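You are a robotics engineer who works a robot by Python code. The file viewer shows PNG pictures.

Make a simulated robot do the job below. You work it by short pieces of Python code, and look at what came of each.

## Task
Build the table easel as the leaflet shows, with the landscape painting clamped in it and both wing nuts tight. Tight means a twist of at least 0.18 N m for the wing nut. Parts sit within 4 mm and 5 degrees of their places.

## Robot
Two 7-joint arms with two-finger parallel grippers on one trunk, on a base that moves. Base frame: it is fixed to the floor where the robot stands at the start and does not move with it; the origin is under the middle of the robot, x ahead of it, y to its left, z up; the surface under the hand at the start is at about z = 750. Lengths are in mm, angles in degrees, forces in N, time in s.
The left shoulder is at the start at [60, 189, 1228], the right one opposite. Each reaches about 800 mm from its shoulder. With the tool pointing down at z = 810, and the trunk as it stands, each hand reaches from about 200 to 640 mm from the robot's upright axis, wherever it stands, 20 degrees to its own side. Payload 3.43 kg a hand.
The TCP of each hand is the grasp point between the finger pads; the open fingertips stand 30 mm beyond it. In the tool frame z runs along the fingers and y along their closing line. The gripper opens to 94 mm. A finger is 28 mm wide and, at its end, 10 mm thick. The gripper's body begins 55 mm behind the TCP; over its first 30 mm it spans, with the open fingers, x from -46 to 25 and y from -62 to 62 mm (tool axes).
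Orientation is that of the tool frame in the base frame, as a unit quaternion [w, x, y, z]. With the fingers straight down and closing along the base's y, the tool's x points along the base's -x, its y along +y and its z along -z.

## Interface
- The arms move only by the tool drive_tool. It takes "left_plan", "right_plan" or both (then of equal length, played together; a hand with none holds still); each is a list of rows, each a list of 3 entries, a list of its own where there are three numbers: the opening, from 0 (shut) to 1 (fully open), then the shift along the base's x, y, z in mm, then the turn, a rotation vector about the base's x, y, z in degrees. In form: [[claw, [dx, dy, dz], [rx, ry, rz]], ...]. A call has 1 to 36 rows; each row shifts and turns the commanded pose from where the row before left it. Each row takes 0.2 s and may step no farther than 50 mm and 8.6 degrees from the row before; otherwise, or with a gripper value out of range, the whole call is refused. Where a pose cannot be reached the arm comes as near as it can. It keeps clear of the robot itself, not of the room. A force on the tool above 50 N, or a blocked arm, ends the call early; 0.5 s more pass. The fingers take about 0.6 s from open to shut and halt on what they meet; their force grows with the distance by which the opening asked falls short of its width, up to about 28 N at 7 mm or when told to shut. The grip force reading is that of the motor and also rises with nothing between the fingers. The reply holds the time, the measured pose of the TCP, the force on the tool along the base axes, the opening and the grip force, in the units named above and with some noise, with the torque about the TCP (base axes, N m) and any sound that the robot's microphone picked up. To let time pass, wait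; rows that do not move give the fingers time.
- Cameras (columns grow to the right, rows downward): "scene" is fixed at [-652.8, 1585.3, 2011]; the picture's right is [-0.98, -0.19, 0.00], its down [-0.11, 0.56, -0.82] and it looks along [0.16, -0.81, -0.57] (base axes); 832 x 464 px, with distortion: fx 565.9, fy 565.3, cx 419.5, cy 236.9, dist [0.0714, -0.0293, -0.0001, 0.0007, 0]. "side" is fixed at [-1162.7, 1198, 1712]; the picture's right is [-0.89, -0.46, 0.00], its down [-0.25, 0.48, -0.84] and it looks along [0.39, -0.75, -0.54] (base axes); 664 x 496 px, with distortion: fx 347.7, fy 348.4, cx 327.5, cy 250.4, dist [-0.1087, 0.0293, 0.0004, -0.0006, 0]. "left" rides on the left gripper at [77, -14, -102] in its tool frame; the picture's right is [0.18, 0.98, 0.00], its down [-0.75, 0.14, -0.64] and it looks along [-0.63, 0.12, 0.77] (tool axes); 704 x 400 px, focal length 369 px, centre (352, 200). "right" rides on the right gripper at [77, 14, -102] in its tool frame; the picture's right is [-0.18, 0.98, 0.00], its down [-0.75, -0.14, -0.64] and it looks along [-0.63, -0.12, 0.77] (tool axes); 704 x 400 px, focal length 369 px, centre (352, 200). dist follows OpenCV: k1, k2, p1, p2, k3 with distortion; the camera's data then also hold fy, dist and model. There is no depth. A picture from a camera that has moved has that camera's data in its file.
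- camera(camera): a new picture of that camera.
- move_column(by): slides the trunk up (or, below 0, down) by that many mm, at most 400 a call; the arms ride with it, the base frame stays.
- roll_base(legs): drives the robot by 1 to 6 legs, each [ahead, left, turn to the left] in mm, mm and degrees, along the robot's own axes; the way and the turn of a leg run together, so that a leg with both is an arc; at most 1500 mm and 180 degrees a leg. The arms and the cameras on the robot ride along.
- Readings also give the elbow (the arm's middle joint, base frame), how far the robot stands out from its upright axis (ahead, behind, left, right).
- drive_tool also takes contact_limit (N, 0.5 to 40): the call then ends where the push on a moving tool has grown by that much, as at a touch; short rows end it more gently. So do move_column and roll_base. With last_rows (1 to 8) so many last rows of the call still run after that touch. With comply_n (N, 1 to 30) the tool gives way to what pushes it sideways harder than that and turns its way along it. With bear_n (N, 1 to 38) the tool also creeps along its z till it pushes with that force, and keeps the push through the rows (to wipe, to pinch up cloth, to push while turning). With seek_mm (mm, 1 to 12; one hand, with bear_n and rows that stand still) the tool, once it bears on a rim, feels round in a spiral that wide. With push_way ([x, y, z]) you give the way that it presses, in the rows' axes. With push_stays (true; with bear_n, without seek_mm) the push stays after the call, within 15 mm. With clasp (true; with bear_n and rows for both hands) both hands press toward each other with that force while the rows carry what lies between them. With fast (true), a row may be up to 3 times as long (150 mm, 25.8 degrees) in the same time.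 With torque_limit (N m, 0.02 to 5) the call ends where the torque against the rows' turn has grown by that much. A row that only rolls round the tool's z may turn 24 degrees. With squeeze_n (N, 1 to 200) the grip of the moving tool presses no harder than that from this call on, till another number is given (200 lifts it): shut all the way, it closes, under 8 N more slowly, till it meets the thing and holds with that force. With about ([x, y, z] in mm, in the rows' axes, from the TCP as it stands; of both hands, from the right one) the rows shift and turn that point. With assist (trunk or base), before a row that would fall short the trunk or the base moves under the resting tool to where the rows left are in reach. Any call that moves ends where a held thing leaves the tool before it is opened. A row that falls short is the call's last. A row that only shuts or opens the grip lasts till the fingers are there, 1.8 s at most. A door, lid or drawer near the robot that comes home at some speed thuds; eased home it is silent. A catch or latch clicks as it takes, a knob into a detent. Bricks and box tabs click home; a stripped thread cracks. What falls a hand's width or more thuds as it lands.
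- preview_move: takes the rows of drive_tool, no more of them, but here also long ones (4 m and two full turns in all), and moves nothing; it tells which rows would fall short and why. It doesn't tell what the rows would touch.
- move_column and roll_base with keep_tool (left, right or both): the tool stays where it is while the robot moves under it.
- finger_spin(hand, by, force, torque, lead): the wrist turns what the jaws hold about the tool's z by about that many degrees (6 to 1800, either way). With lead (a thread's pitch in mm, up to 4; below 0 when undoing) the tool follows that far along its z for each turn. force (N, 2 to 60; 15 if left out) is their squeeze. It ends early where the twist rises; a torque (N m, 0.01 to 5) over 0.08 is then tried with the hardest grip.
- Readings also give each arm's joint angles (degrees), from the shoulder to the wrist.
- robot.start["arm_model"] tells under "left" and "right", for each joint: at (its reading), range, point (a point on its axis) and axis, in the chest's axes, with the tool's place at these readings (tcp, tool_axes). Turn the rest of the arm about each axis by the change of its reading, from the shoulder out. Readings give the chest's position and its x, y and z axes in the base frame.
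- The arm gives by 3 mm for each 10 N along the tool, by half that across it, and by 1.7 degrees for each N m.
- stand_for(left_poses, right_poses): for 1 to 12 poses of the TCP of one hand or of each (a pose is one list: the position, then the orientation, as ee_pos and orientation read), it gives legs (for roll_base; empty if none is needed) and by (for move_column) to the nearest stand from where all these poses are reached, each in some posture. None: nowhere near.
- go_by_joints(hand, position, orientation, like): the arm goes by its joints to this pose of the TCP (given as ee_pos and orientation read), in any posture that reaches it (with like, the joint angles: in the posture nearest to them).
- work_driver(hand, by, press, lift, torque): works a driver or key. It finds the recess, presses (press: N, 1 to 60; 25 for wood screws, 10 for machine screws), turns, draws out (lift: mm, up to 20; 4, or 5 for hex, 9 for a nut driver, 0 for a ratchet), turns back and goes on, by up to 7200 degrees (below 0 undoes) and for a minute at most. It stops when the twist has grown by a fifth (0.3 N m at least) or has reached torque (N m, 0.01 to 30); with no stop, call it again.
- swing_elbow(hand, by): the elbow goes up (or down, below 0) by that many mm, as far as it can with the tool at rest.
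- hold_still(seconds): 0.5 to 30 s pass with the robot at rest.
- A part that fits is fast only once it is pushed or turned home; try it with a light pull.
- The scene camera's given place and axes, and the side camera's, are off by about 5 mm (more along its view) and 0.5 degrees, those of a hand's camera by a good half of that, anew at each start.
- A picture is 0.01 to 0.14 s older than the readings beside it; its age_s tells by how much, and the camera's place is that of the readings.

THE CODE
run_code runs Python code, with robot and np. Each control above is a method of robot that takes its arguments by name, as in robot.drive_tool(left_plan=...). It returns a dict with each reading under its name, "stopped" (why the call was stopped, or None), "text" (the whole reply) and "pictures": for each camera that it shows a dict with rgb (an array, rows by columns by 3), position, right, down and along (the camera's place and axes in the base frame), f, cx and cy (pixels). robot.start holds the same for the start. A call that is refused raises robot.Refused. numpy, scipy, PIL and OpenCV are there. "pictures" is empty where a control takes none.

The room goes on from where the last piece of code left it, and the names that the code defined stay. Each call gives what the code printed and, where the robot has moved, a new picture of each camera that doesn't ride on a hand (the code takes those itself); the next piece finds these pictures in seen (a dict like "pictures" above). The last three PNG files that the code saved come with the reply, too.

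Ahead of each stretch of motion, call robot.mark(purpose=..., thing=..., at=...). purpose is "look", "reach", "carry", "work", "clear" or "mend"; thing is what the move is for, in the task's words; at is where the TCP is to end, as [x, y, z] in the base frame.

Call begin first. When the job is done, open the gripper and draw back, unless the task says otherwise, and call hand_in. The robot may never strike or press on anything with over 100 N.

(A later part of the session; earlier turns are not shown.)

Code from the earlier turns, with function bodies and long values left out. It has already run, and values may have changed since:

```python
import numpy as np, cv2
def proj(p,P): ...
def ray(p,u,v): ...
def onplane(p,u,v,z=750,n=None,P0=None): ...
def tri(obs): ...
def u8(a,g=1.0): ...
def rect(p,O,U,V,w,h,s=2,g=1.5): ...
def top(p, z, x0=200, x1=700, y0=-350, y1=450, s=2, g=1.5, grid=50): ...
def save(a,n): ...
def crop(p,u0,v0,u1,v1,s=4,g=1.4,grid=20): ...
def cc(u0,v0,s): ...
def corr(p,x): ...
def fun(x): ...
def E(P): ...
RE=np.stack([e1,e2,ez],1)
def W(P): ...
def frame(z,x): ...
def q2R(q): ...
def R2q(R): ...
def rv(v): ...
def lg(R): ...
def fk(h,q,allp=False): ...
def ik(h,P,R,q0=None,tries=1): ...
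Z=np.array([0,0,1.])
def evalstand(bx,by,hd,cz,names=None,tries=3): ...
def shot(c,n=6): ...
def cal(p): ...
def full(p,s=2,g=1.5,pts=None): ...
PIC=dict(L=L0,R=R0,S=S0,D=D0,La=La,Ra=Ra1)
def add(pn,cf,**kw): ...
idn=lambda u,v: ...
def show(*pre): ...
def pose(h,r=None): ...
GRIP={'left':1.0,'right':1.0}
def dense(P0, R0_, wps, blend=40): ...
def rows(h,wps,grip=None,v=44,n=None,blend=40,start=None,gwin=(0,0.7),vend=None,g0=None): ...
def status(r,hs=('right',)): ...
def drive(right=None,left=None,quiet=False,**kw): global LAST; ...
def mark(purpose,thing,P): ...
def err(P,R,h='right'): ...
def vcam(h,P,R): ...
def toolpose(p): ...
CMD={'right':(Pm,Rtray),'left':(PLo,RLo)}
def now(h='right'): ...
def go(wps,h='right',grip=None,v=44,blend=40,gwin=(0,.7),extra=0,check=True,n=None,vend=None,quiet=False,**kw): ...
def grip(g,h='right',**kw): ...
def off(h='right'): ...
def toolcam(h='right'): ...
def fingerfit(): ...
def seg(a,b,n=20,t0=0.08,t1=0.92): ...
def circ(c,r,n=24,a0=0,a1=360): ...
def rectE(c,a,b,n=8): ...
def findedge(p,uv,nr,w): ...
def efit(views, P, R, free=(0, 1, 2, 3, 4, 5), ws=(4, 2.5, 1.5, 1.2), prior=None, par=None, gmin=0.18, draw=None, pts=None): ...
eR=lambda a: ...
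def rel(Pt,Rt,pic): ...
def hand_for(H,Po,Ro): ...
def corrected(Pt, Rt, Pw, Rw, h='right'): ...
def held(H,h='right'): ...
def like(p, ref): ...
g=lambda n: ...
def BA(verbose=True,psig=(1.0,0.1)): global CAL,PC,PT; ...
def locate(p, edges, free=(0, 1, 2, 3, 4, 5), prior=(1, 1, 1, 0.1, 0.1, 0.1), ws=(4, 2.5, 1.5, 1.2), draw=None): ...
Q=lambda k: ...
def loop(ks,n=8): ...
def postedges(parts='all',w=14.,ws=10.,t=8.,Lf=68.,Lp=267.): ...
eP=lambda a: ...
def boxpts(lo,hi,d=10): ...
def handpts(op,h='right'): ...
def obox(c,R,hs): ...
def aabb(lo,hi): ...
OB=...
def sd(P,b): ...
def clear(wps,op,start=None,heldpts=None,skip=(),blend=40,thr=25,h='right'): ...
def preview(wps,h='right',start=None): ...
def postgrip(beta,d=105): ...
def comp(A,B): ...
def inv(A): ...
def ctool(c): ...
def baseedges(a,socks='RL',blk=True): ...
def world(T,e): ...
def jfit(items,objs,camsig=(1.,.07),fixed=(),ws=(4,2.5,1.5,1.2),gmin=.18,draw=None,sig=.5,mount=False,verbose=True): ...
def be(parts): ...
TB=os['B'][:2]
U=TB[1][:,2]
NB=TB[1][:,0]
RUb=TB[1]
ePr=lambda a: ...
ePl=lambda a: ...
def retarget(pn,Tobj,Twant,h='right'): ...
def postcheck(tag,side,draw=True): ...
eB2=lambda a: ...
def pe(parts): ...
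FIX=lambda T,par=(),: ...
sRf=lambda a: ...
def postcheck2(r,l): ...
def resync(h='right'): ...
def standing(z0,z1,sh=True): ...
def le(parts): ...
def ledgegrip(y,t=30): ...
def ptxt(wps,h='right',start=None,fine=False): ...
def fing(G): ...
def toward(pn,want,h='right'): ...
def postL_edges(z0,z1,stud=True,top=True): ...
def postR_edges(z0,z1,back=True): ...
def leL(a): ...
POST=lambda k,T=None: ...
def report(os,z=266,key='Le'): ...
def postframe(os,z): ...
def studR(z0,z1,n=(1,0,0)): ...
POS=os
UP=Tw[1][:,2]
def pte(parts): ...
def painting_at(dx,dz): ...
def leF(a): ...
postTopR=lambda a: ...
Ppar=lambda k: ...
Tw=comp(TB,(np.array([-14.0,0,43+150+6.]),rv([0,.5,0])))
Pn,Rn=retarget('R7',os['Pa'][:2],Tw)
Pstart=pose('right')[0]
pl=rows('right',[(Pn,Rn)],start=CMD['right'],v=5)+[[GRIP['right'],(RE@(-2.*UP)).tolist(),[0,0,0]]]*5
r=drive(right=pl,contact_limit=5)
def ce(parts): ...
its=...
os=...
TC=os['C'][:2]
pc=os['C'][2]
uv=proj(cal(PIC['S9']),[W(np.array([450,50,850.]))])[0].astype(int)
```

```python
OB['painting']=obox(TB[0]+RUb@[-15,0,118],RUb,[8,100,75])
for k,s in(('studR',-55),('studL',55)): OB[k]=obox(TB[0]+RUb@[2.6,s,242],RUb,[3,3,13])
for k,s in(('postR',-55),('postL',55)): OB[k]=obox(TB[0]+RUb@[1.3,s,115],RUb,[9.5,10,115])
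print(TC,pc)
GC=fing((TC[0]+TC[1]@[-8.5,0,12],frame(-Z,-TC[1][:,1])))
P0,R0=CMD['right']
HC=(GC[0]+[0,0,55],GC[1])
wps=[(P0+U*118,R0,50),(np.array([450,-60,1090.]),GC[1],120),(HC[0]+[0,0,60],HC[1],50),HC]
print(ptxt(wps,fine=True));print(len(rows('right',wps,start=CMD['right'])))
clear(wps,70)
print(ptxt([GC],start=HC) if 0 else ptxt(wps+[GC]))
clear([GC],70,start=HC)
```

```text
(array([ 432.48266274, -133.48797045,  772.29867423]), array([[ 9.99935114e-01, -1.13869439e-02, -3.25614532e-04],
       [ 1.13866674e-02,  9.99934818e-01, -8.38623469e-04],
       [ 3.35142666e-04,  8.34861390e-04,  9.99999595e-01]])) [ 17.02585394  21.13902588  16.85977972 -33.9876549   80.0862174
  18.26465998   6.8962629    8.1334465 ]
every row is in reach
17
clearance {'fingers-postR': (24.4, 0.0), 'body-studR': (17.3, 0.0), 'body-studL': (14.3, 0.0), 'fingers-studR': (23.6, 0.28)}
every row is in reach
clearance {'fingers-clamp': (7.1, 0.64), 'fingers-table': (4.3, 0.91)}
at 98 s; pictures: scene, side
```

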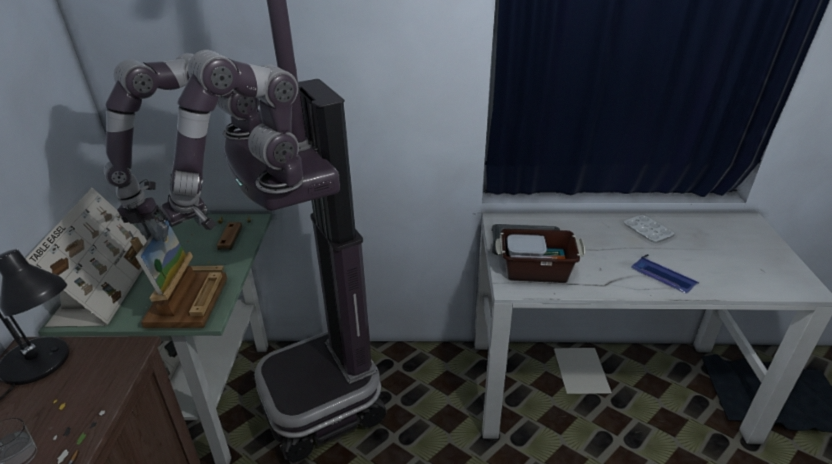

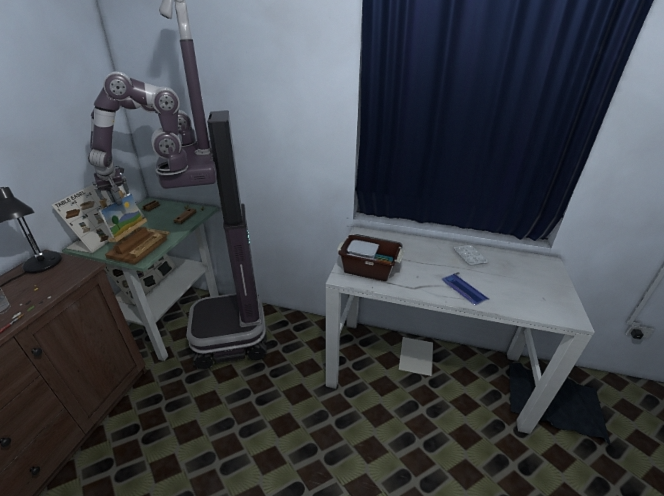

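```python
mark('clear','landscape painting',P0+U*118)
r=grip(34/94)
PIC['R9']=shot('right',3);PIC['L9']=shot('left',3)
save(full(PIC['R9']),'a.png');save(full(PIC['L9']),'b.png');
```

```text
t 99.0 stopped: None
right P [ 503.9  234.3 1030.9] z [-0.176 -0.003 -0.984] x [ 0.002 -1.     0.003] F [-0.4 -0.3  0.1] T [ 0.01 -0.02  0.  ] open 34.2 0.0 q [-15.0, 44.7, 26.1, 89.2, 14.8, 28.0, -58.9]
chest z 1343.6 right joints allow a turn about the tool's z of: [230.0, -110.0]
at 99 s; pictures: scene, side, a.png, b.png
```

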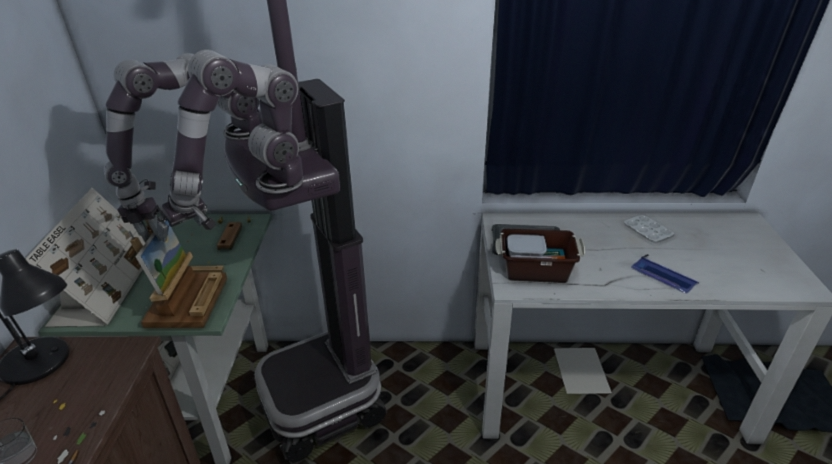

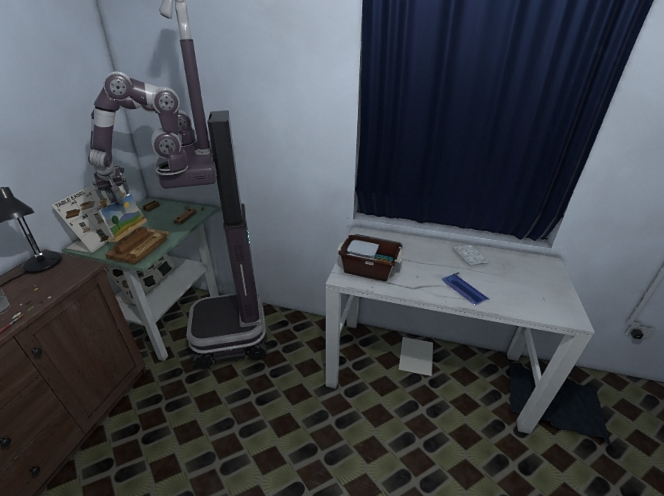

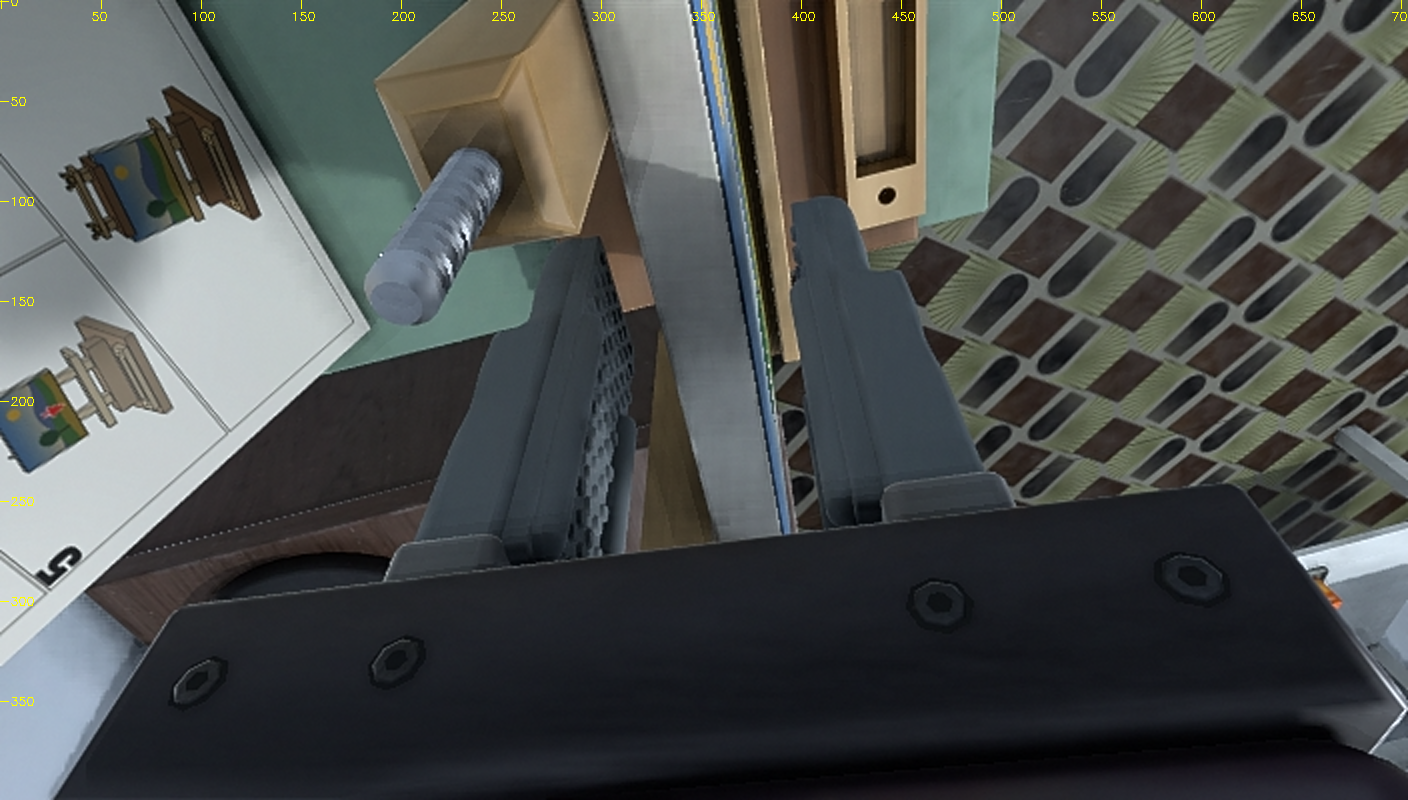

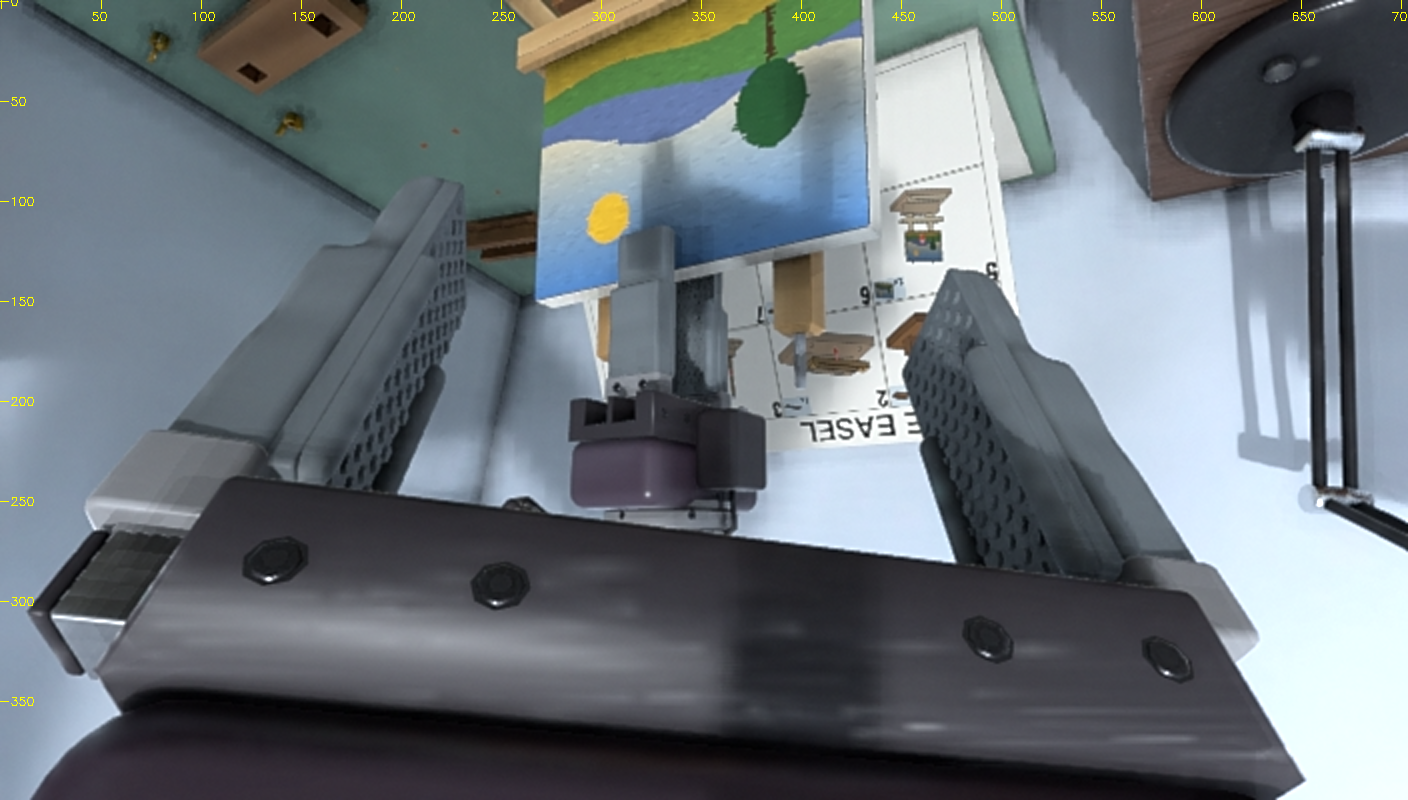

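```python
mark('reach','clamp',GC[0])
r=go(wps,grip=70/94,gwin=(.3,.8))
off()
PIC['R10']=shot('right',6);PIC['L10']=shot('left',8)
save(full(PIC['R10']),'a.png');save(full(PIC['L10']),'b.png');
```

```text
t 103.0 stopped: None
right P [ 426.6 -133.6  840.1] z [ 0.002  0.001 -1.   ] x [ 0.009 -1.    -0.001] F [-0.2  0.  -0.9] T [-0.03  0.03 -0.02] open 70.6 0.0 q [57.4, 40.9, 81.6, 70.8, -0.9, -13.5, -117.4]
chest z 1310.8 right joints allow a turn about the tool's z of: [290.0, -60.0]
now [ 424.93 -133.31  839.57] off [0.63 0.28 0.27] [ 0.06 -0.24 -0.1 ]
at 103 s; pictures: scene, side, a.png, b.png
```

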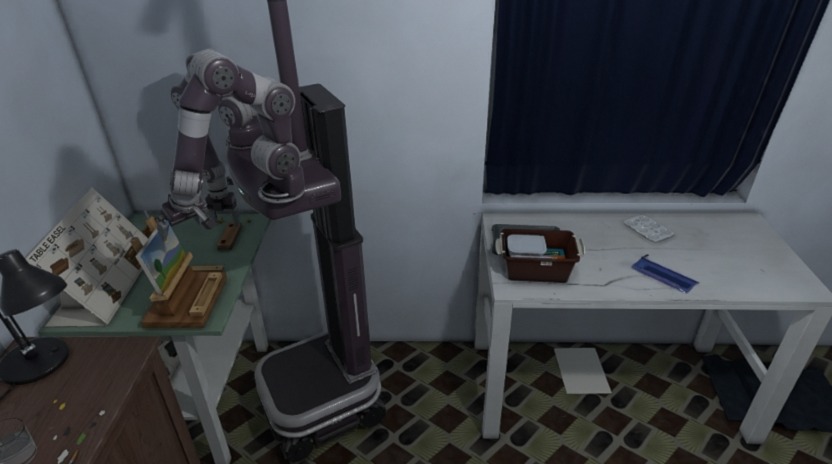

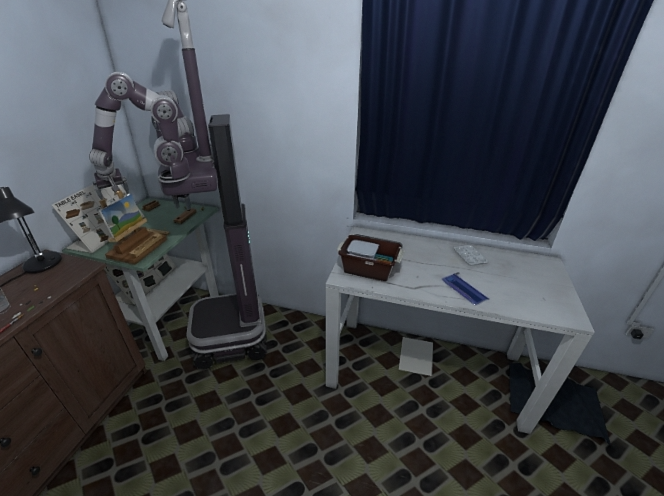

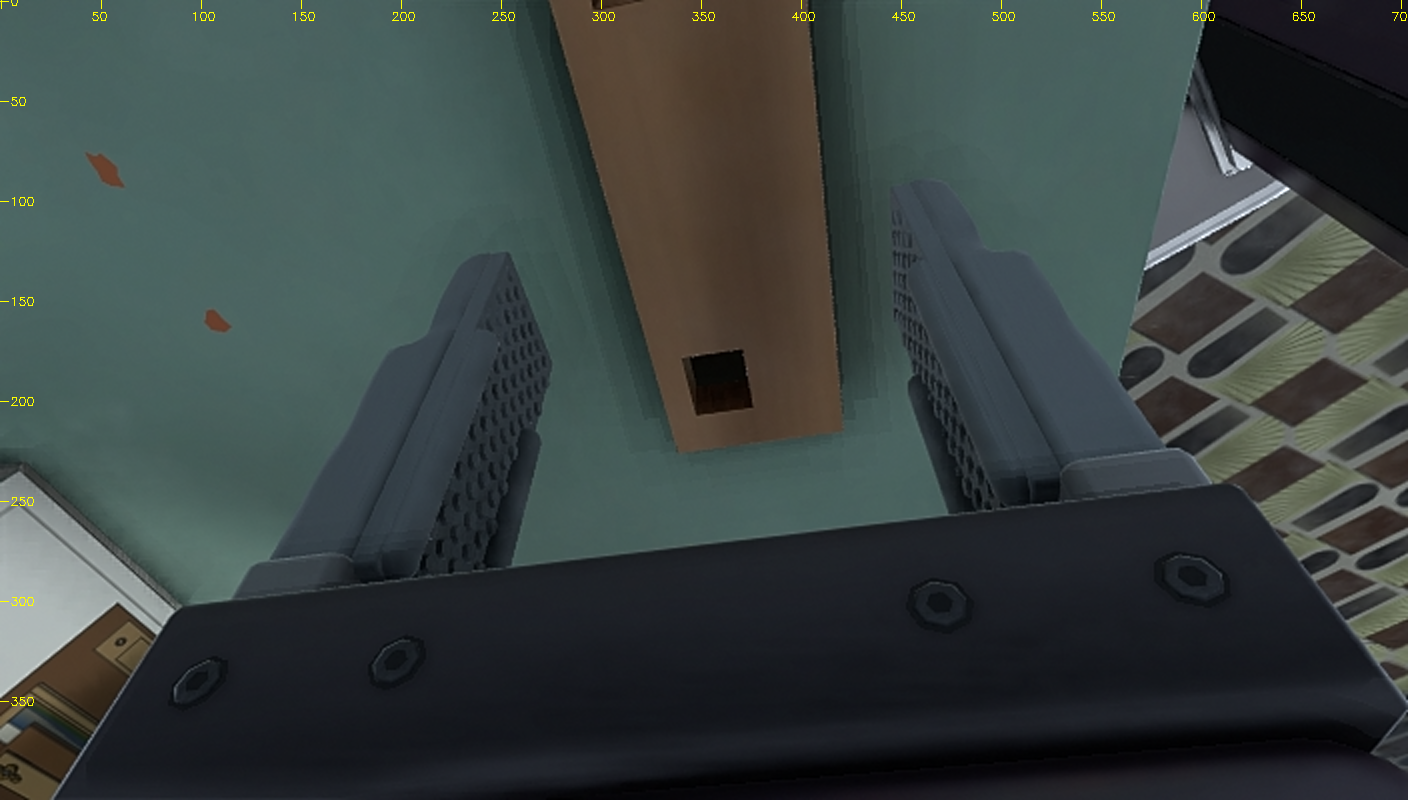

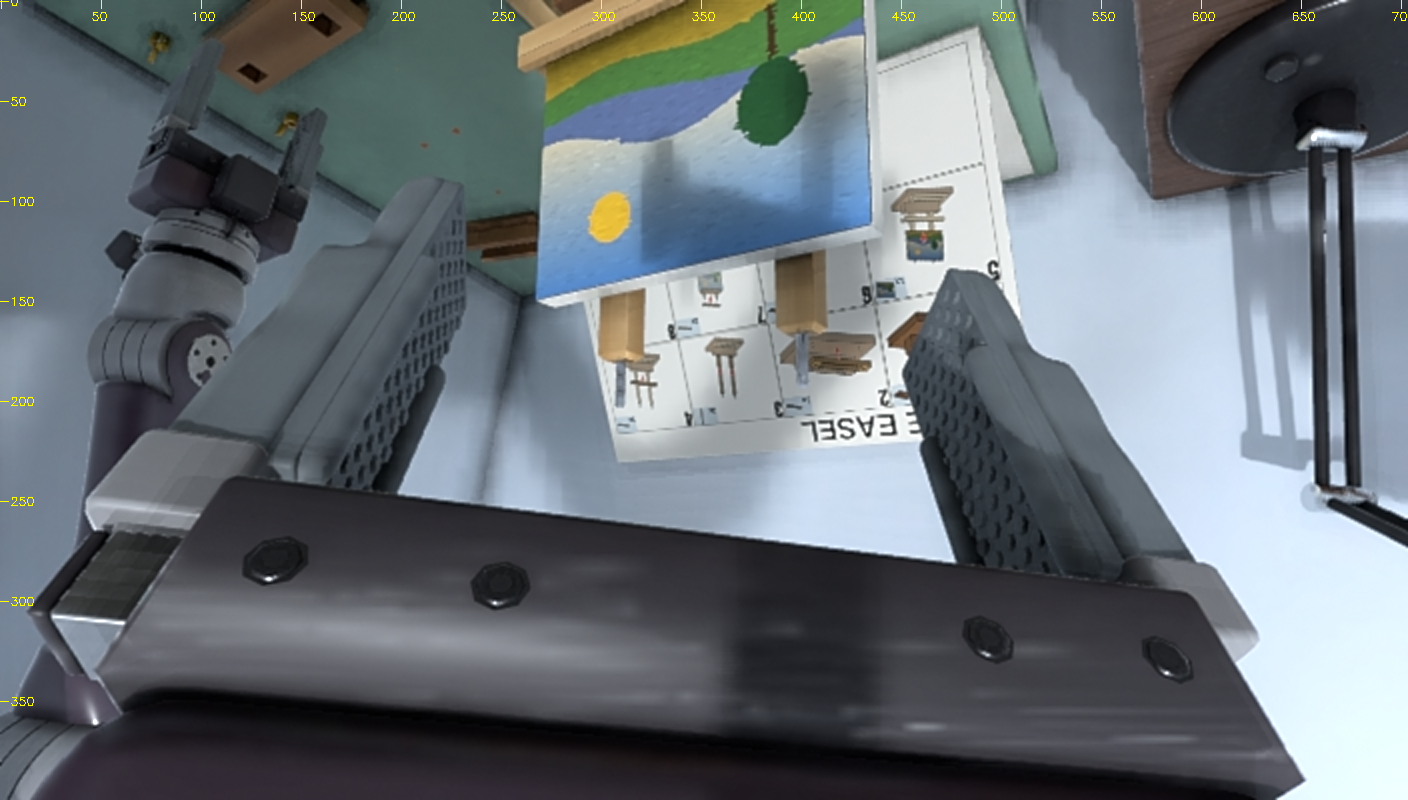

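```python
pc=np.array([17.03,21.14,16.86,-33.99,80.09,14,8,7.])
os=jfit([('R10','C',ce('hL back=-15:80 front=-15:80 eL'))],{'C':dict(T=TC,s=[2,2,.3,.05,.05,1],par=pc,ps=[.2,.2,.2,.2,.3,1e-3,1e-3,1e-3])},camsig=(.3,.03),draw=['R10'])
print(os['C'][0].round(2),lg(os['C'][1]).round(2),os['C'][2].round(2))
Cf=os['C']
GC=fing((Cf[0]+Cf[1]@[(Cf[2][2]+Cf[2][3])/2,0,12],frame(-Z,-Cf[1][:,1])))
Gc=toward('R10',GC);print(Gc[0]-CMD['right'][0],lg(Gc[1]@CMD['right'][1].T))
```

```text
med [('R10', 'C', 58, 0.08)]
  R10 [-0.02 -0.    0.01 -0.   -0.    0.  ]
  C [-1.11 -0.09  0.01 -0.   -0.   -0.03 -0.02 -0.01  0.06 -0.09 -0.23  0.
  0.    0.  ] sd [0.34 0.44 0.28 0.05 0.05 0.12 0.13 0.15 0.11 0.12 0.18 0.   0.   0.  ]
[ 431.38 -133.59  772.31] [ 0.04 -0.02  0.62] [ 17.01  21.13  16.92 -34.08  79.86  14.     8.     7.  ]
[ -1.84064712  -0.38754691 -55.25689911] [-0.06366911  0.24478484  0.07404183]
at 103 s; pictures: e0.png
```

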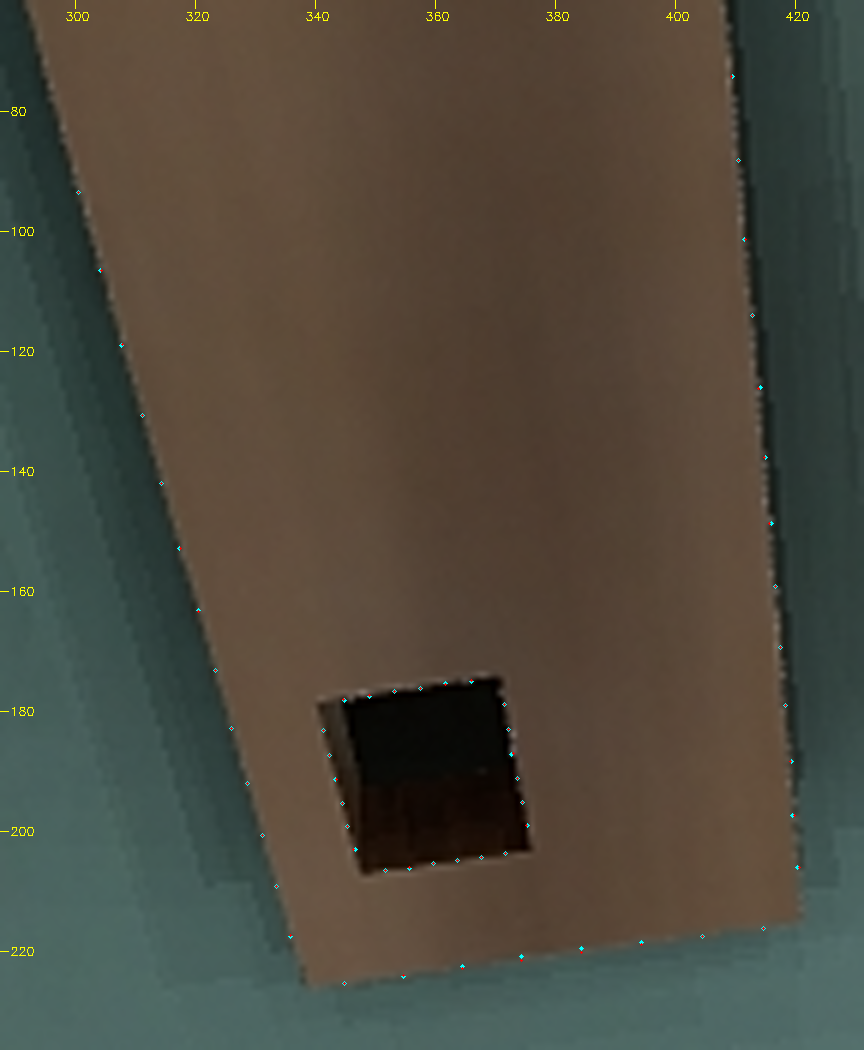

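```python
GC=fing((Cf[0]+Cf[1]@[(Cf[2][2]+Cf[2][3])/2,-6,12.5],frame(-Z,-Cf[1][:,1])))
Gc=toward('R10',GC)
mark('reach','clamp',Gc[0])
r=go([Gc],grip=62/94,v=25,gwin=(0,.6),extra=1)
PIC['R11']=shot('right',6)
os=jfit([('R11','C',ce('hR hL back=-60:70 front=-60:70'))],{'C':dict(T=Cf[:2],s=[2,2,.5,.1,.1,1],par=Cf[2],ps=[.2,.2,.2,.2,.3,1e-3,1e-3,1e-3])},camsig=(.3,.03),draw=['R11'])
d=comp(inv(ctool(PC['R11'])),os['C'][:2]);print(d[0].round(2),d[1].round(3))
save(full(PIC['R11']),'a.png')
```

```text
t 105.3 stopped: None
right P [ 422.7 -138.8  784. ] z [-0.004 -0.001 -1.   ] x [ 0.011 -1.     0.001] F [ 0.4  0.8 -0.2] T [ 0.03 -0.01 -0.01] open 62.3 0.0 q [59.0, 58.3, 77.8, 57.2, 0.7, -13.2, -120.6]
chest z 1316.6 right joints allow a turn about the tool's z of: [300.0, -50.0]
med [('R11', 'C', 57, 0.08)]
  R11 [ 0.02 -0.01 -0.02 -0.    0.    0.  ]
  C [ 1.15  0.62 -0.04 -0.03  0.    0.    0.13  0.09 -0.   -0.12  0.    0.
  0.    0.  ] sd [0.31 0.34 0.32 0.09 0.1  0.06 0.09 0.18 0.08 0.1  0.3  0.   0.   0.  ]
[-6.07 -9.57 11.29] [[-0.    -1.     0.003]
 [-1.     0.     0.003]
 [-0.003 -0.003 -1.   ]]
at 105 s; pictures: scene, side, e0.png, a.png
```

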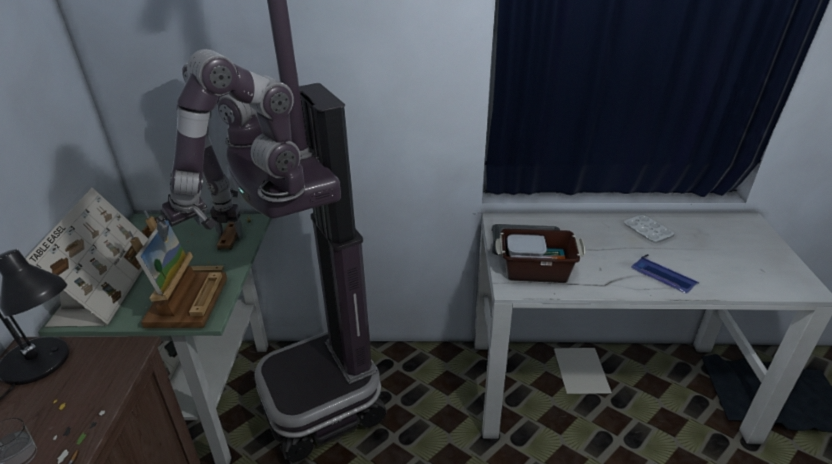

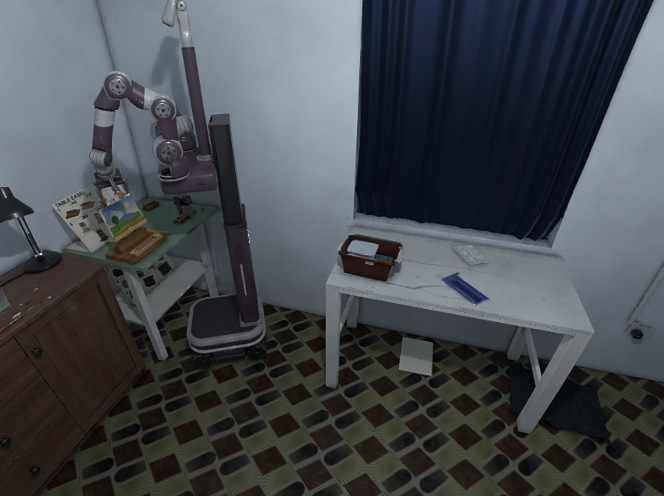

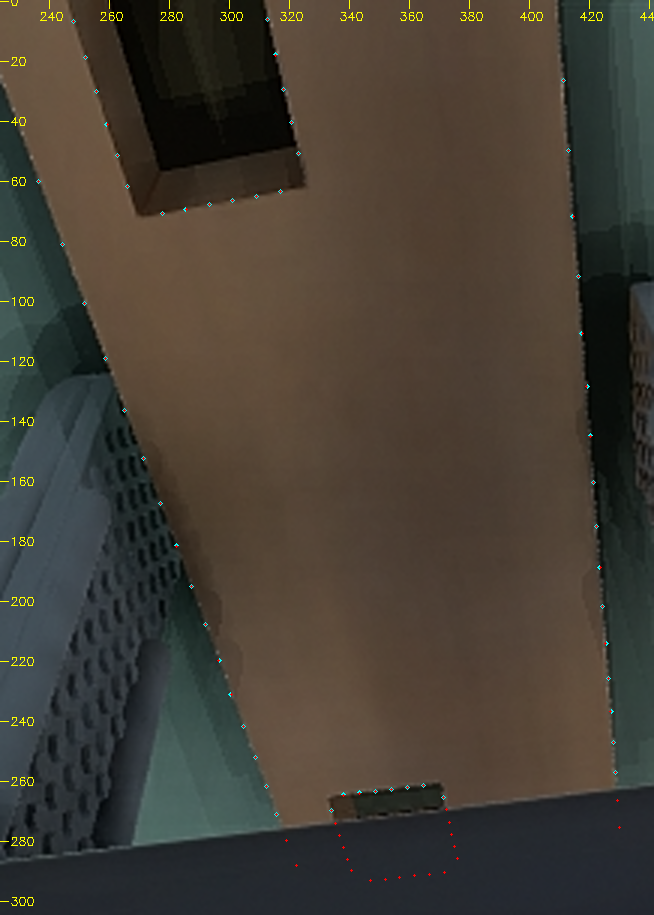

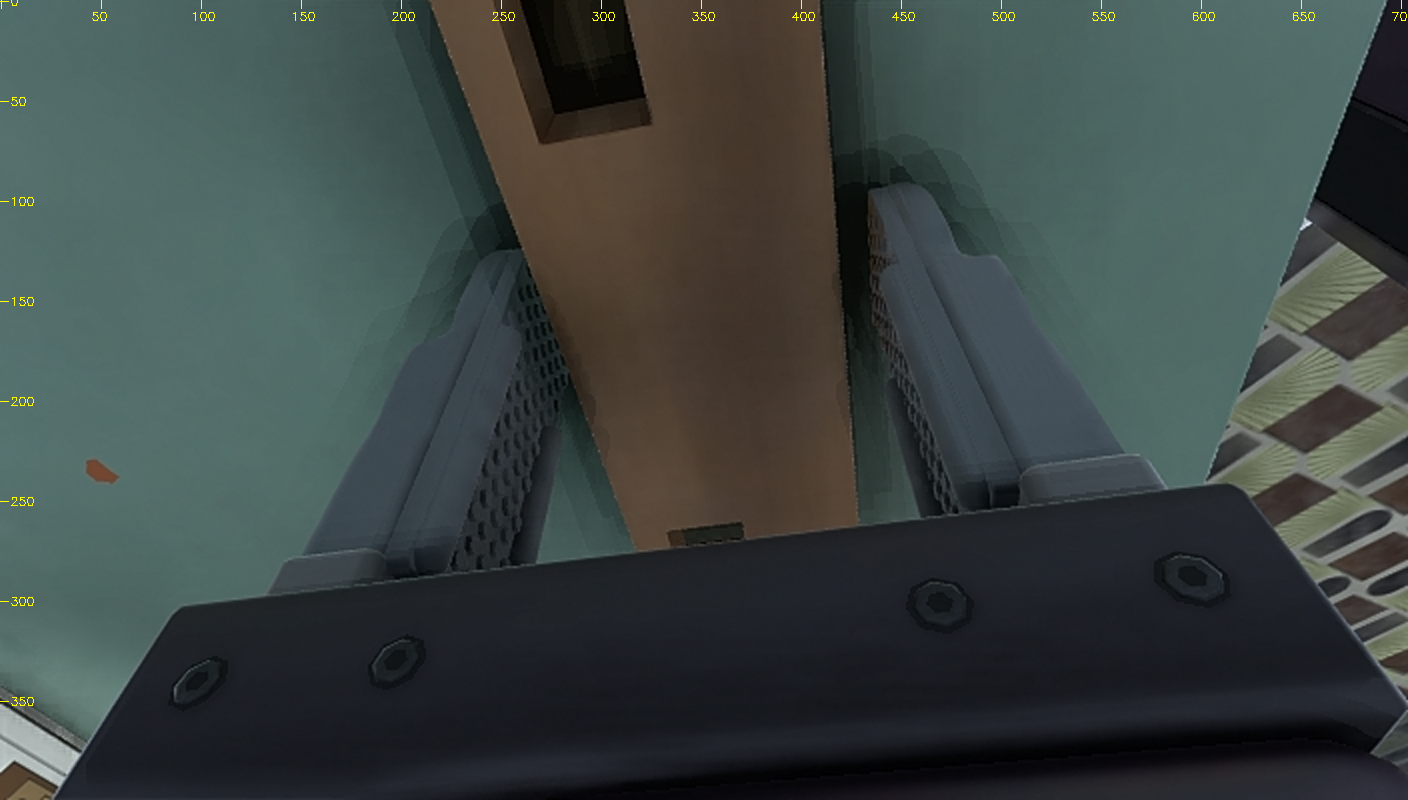

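```python
dl=np.array([1.2,0,0.]);z3=[0,0,0]
r=drive(right=[[53/94,(RE@dl).tolist(),z3],[47/94,z3,z3],[41/94,z3,z3],[41/94,z3,z3]])
CMD['right']=(CMD['right'][0]+dl,CMD['right'][1])
PIC['R12']=shot('right',6)
os=jfit([('R12','C',ce('hR hL back=-60:70 front=-60:70'))],{'C':dict(T=os['C'][:2],s=[2,2,.5,.3,.5,1],par=os['C'][2],ps=[.1,.1,.1,.1,.3,1e-3,1e-3,1e-3])},camsig=(.3,.03),draw=['R12'])
HCl=comp(inv(ctool(PC['R12'])),os['C'][:2]);print(HCl[0].round(2),HCl[1].round(3));pc=os['C'][2]
# plan
print(POS['PR'],POS['PL'])
PF=lambda z:postframe(POS,z)
print(comp(inv(TB),PF(229.5))[0],lg(RUb.T@PF(229.5)[1]))
```

```text
t 106.2 stopped: None
right P [ 424.3 -139.   784.2] z [-0.004 -0.001 -1.   ] x [ 0.009 -1.     0.001] F [-0.  -0.6  0.1] T [-0.02  0.    0.  ] open 50.4 26.7 q [58.6, 58.3, 77.7, 57.2, 0.9, -13.0, -120.4]
chest z 1316.6 right joints allow a turn about the tool's z of: [300.0, -60.0]
med [('R12', 'C', 56, 0.19)]
  R12 [-0.03  0.23 -0.25 -0.01 -0.   -0.  ]
  C [-1.39 -0.57 -0.94 -0.03  0.04 -0.09 -0.02  0.03 -0.01  0.03  0.    0.
  0.    0.  ] sd [0.31 0.33 0.3  0.16 0.44 0.07 0.07 0.1  0.07 0.08 0.3  0.   0.   0.  ]
[-6.12 -8.12 11.29] [[ 0.002 -1.     0.002]
 [-1.    -0.002  0.004]
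 [-0.004 -0.002 -1.   ]]
(array([477.70713822, 187.45492224, 787.37500064]), array([[ 9.84577834e-01,  5.00962934e-03,  1.74875363e-01],
       [-5.00754296e-03,  9.99987359e-01, -4.53181102e-04],
       [-1.74875423e-01, -4.29503827e-04,  9.84590474e-01]]), array([  7.97494589,  10.06658967, 265.71950936, 293.9998346 ])) (array([477.80253138, 297.59817714, 787.24868692]), array([[ 9.84600414e-01,  7.79478927e-03,  1.74646119e-01],
       [-7.79004211e-03,  9.99969403e-01, -7.12710313e-04],
       [-1.74646330e-01, -6.58765748e-04,  9.84631010e-01]]), array([  7.87497064,   9.92529022, 267.24323661, 294.00001669]))
[ 2.52185267e+00 -1.15099675e-01  2.29476441e+02] [0.0252882  0.60278212 0.19836474]
at 106 s; pictures: scene, side, e0.png
```

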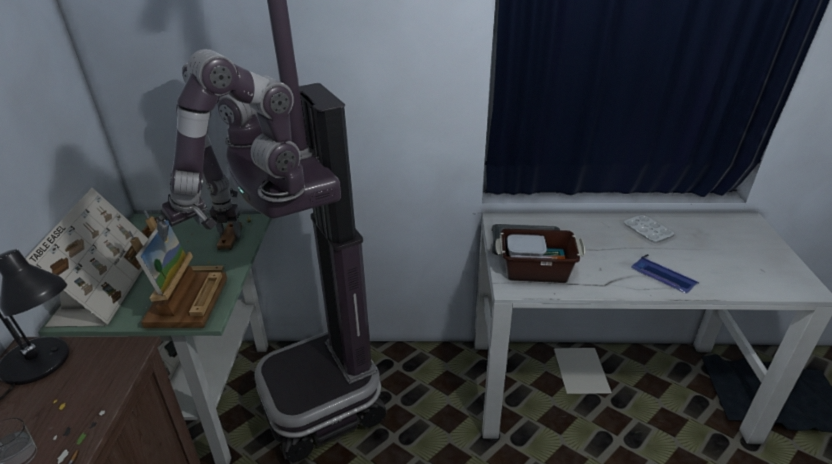

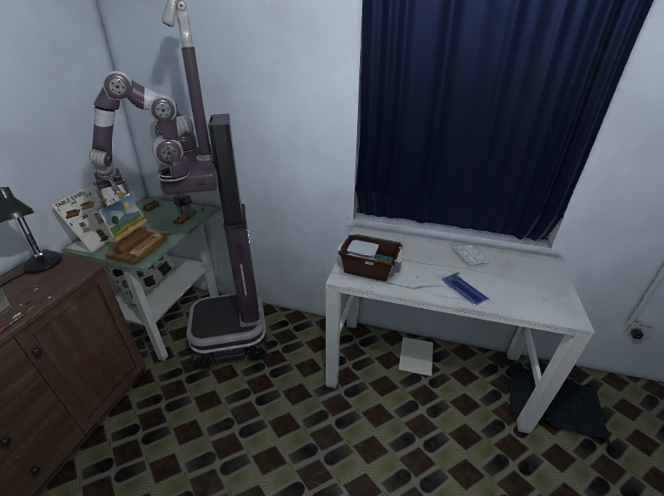

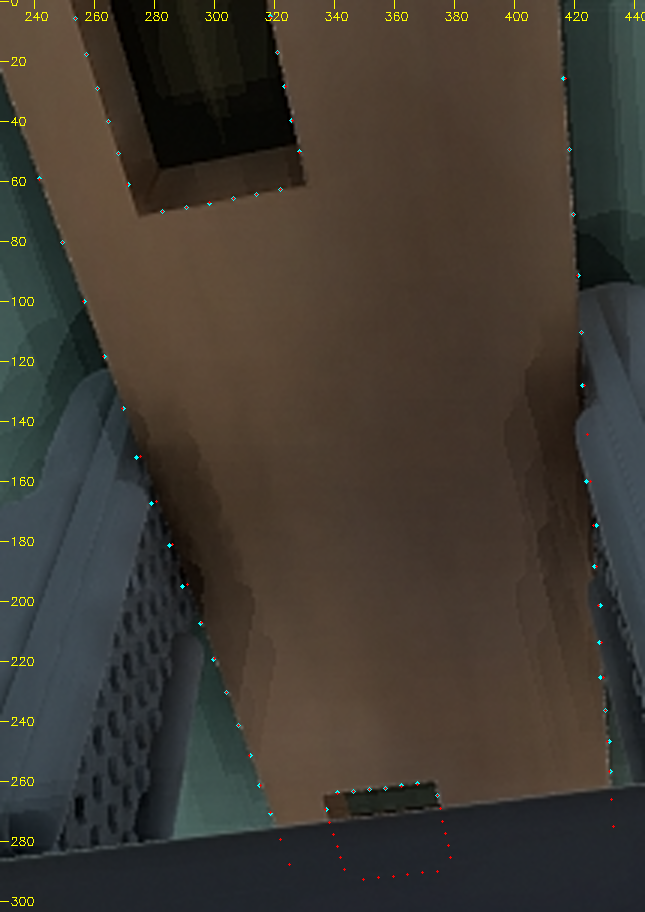

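```python
toolfor=lambda T,H:comp(T,inv(H))
cpts=np.vstack([boxpts([-34,-80,-22],[17,80,0],8)])
cpts=cpts[~((np.abs(cpts[:,0])<9)&(np.abs(np.abs(cpts[:,1])-55)<11))]
heldC=HCl[0]+cpts@HCl[1].T
A1=toolfor(PF(312),HCl);A2=toolfor(PF(250),HCl)
P0,R0=CMD['right']
wps=[(P0+[0,0,130],R0,80),(np.array([470,-10,1170.]),A1[1],130),(A1[0],A1[1],22),A2]
print(A1[0],A2[0]);print(ptxt(wps,fine=True));print(len(rows('right',wps,start=CMD['right'],vend=5)))
OB.pop('clamp',None)
clear(wps,51,heldpts=heldC,skip=('table',))
clear(wps[:3],51,heldpts=heldC,skip=('table',))
print(ptxt([toolfor(PF(205),HCl)],start=CMD['right']))
```

```text
[ 533.15088256  236.20136301 1145.57322506] [ 522.31492767  236.23856312 1084.52749972]
every row is in reach
19
clearance {'held-nut1': (21.0, 0.0), 'held-studR': (11.9, 0.99), 'held-studL': (12.1, 0.95), 'held-postL': (5.1, 0.99), 'held-postR': (4.9, 0.99)}
clearance {'held-nut1': (21.0, 0.0)}
right hand would fall short: row 1 (row 1: joint 5 at its end (1 is at the shoulder); short by 21.0 mm and 0.0 degrees; another posture of the arm reaches the last pose; with assist the robot looks for a place from which the rows are in reach)
at 106 s; pictures: scene, side
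```

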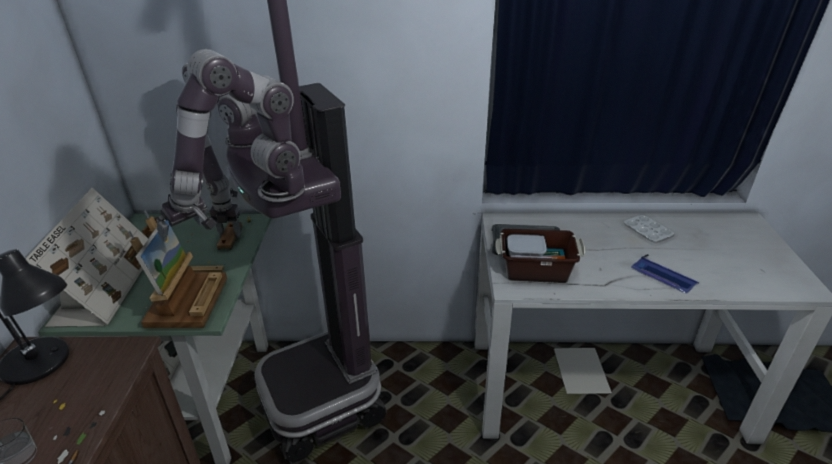

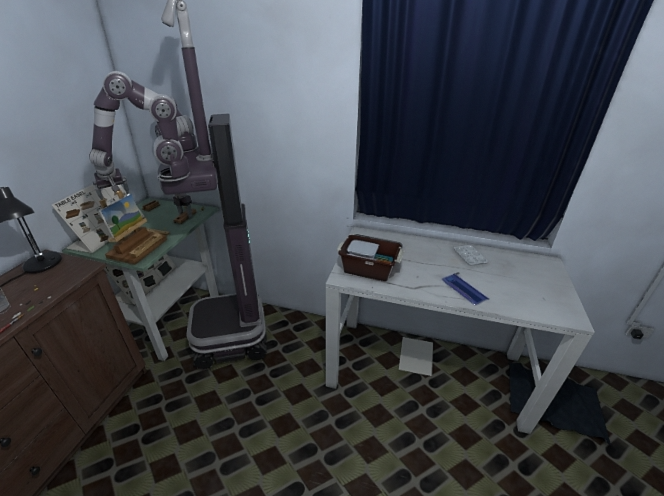

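```python
t=ptxt(wps+[toolfor(PF(205),HCl),toolfor(PF(320),HCl)],fine=True);print(t)
if 'every row is in reach' in t:
    mark('carry','clamp',toolfor(PF(207),HCl)[0])
    r=go(wps,vend=6,extra=1)
    off()
    PIC['R13']=shot('right',6);PIC['L13']=shot('left',8)
    save(full(PIC['R13']),'a.png');save(crop(PIC['L13'],240,90,480,260,6),'b.png')
```

```text
every row is in reach
t 112.3 stopped: None
right P [ 521.   237.6 1083.7] z [-0.172 -0.002 -0.985] x [ 0.    -1.     0.002] F [ 0.8 -0.1 -0.3] T [ 0.01 -0.    0.01] open 50.4 27.4 q [-13.7, 48.1, -2.2, 106.6, 11.5, 35.3, -56.6]
chest z 1318.8 right joints allow a turn about the tool's z of: [230.0, -110.0]
now [ 520.28  238.53 1083.4 ] off [-2.04  2.3  -1.12] [-0.17 -0.3  -0.04]
at 112 s; pictures: scene, side, a.png, b.png
```

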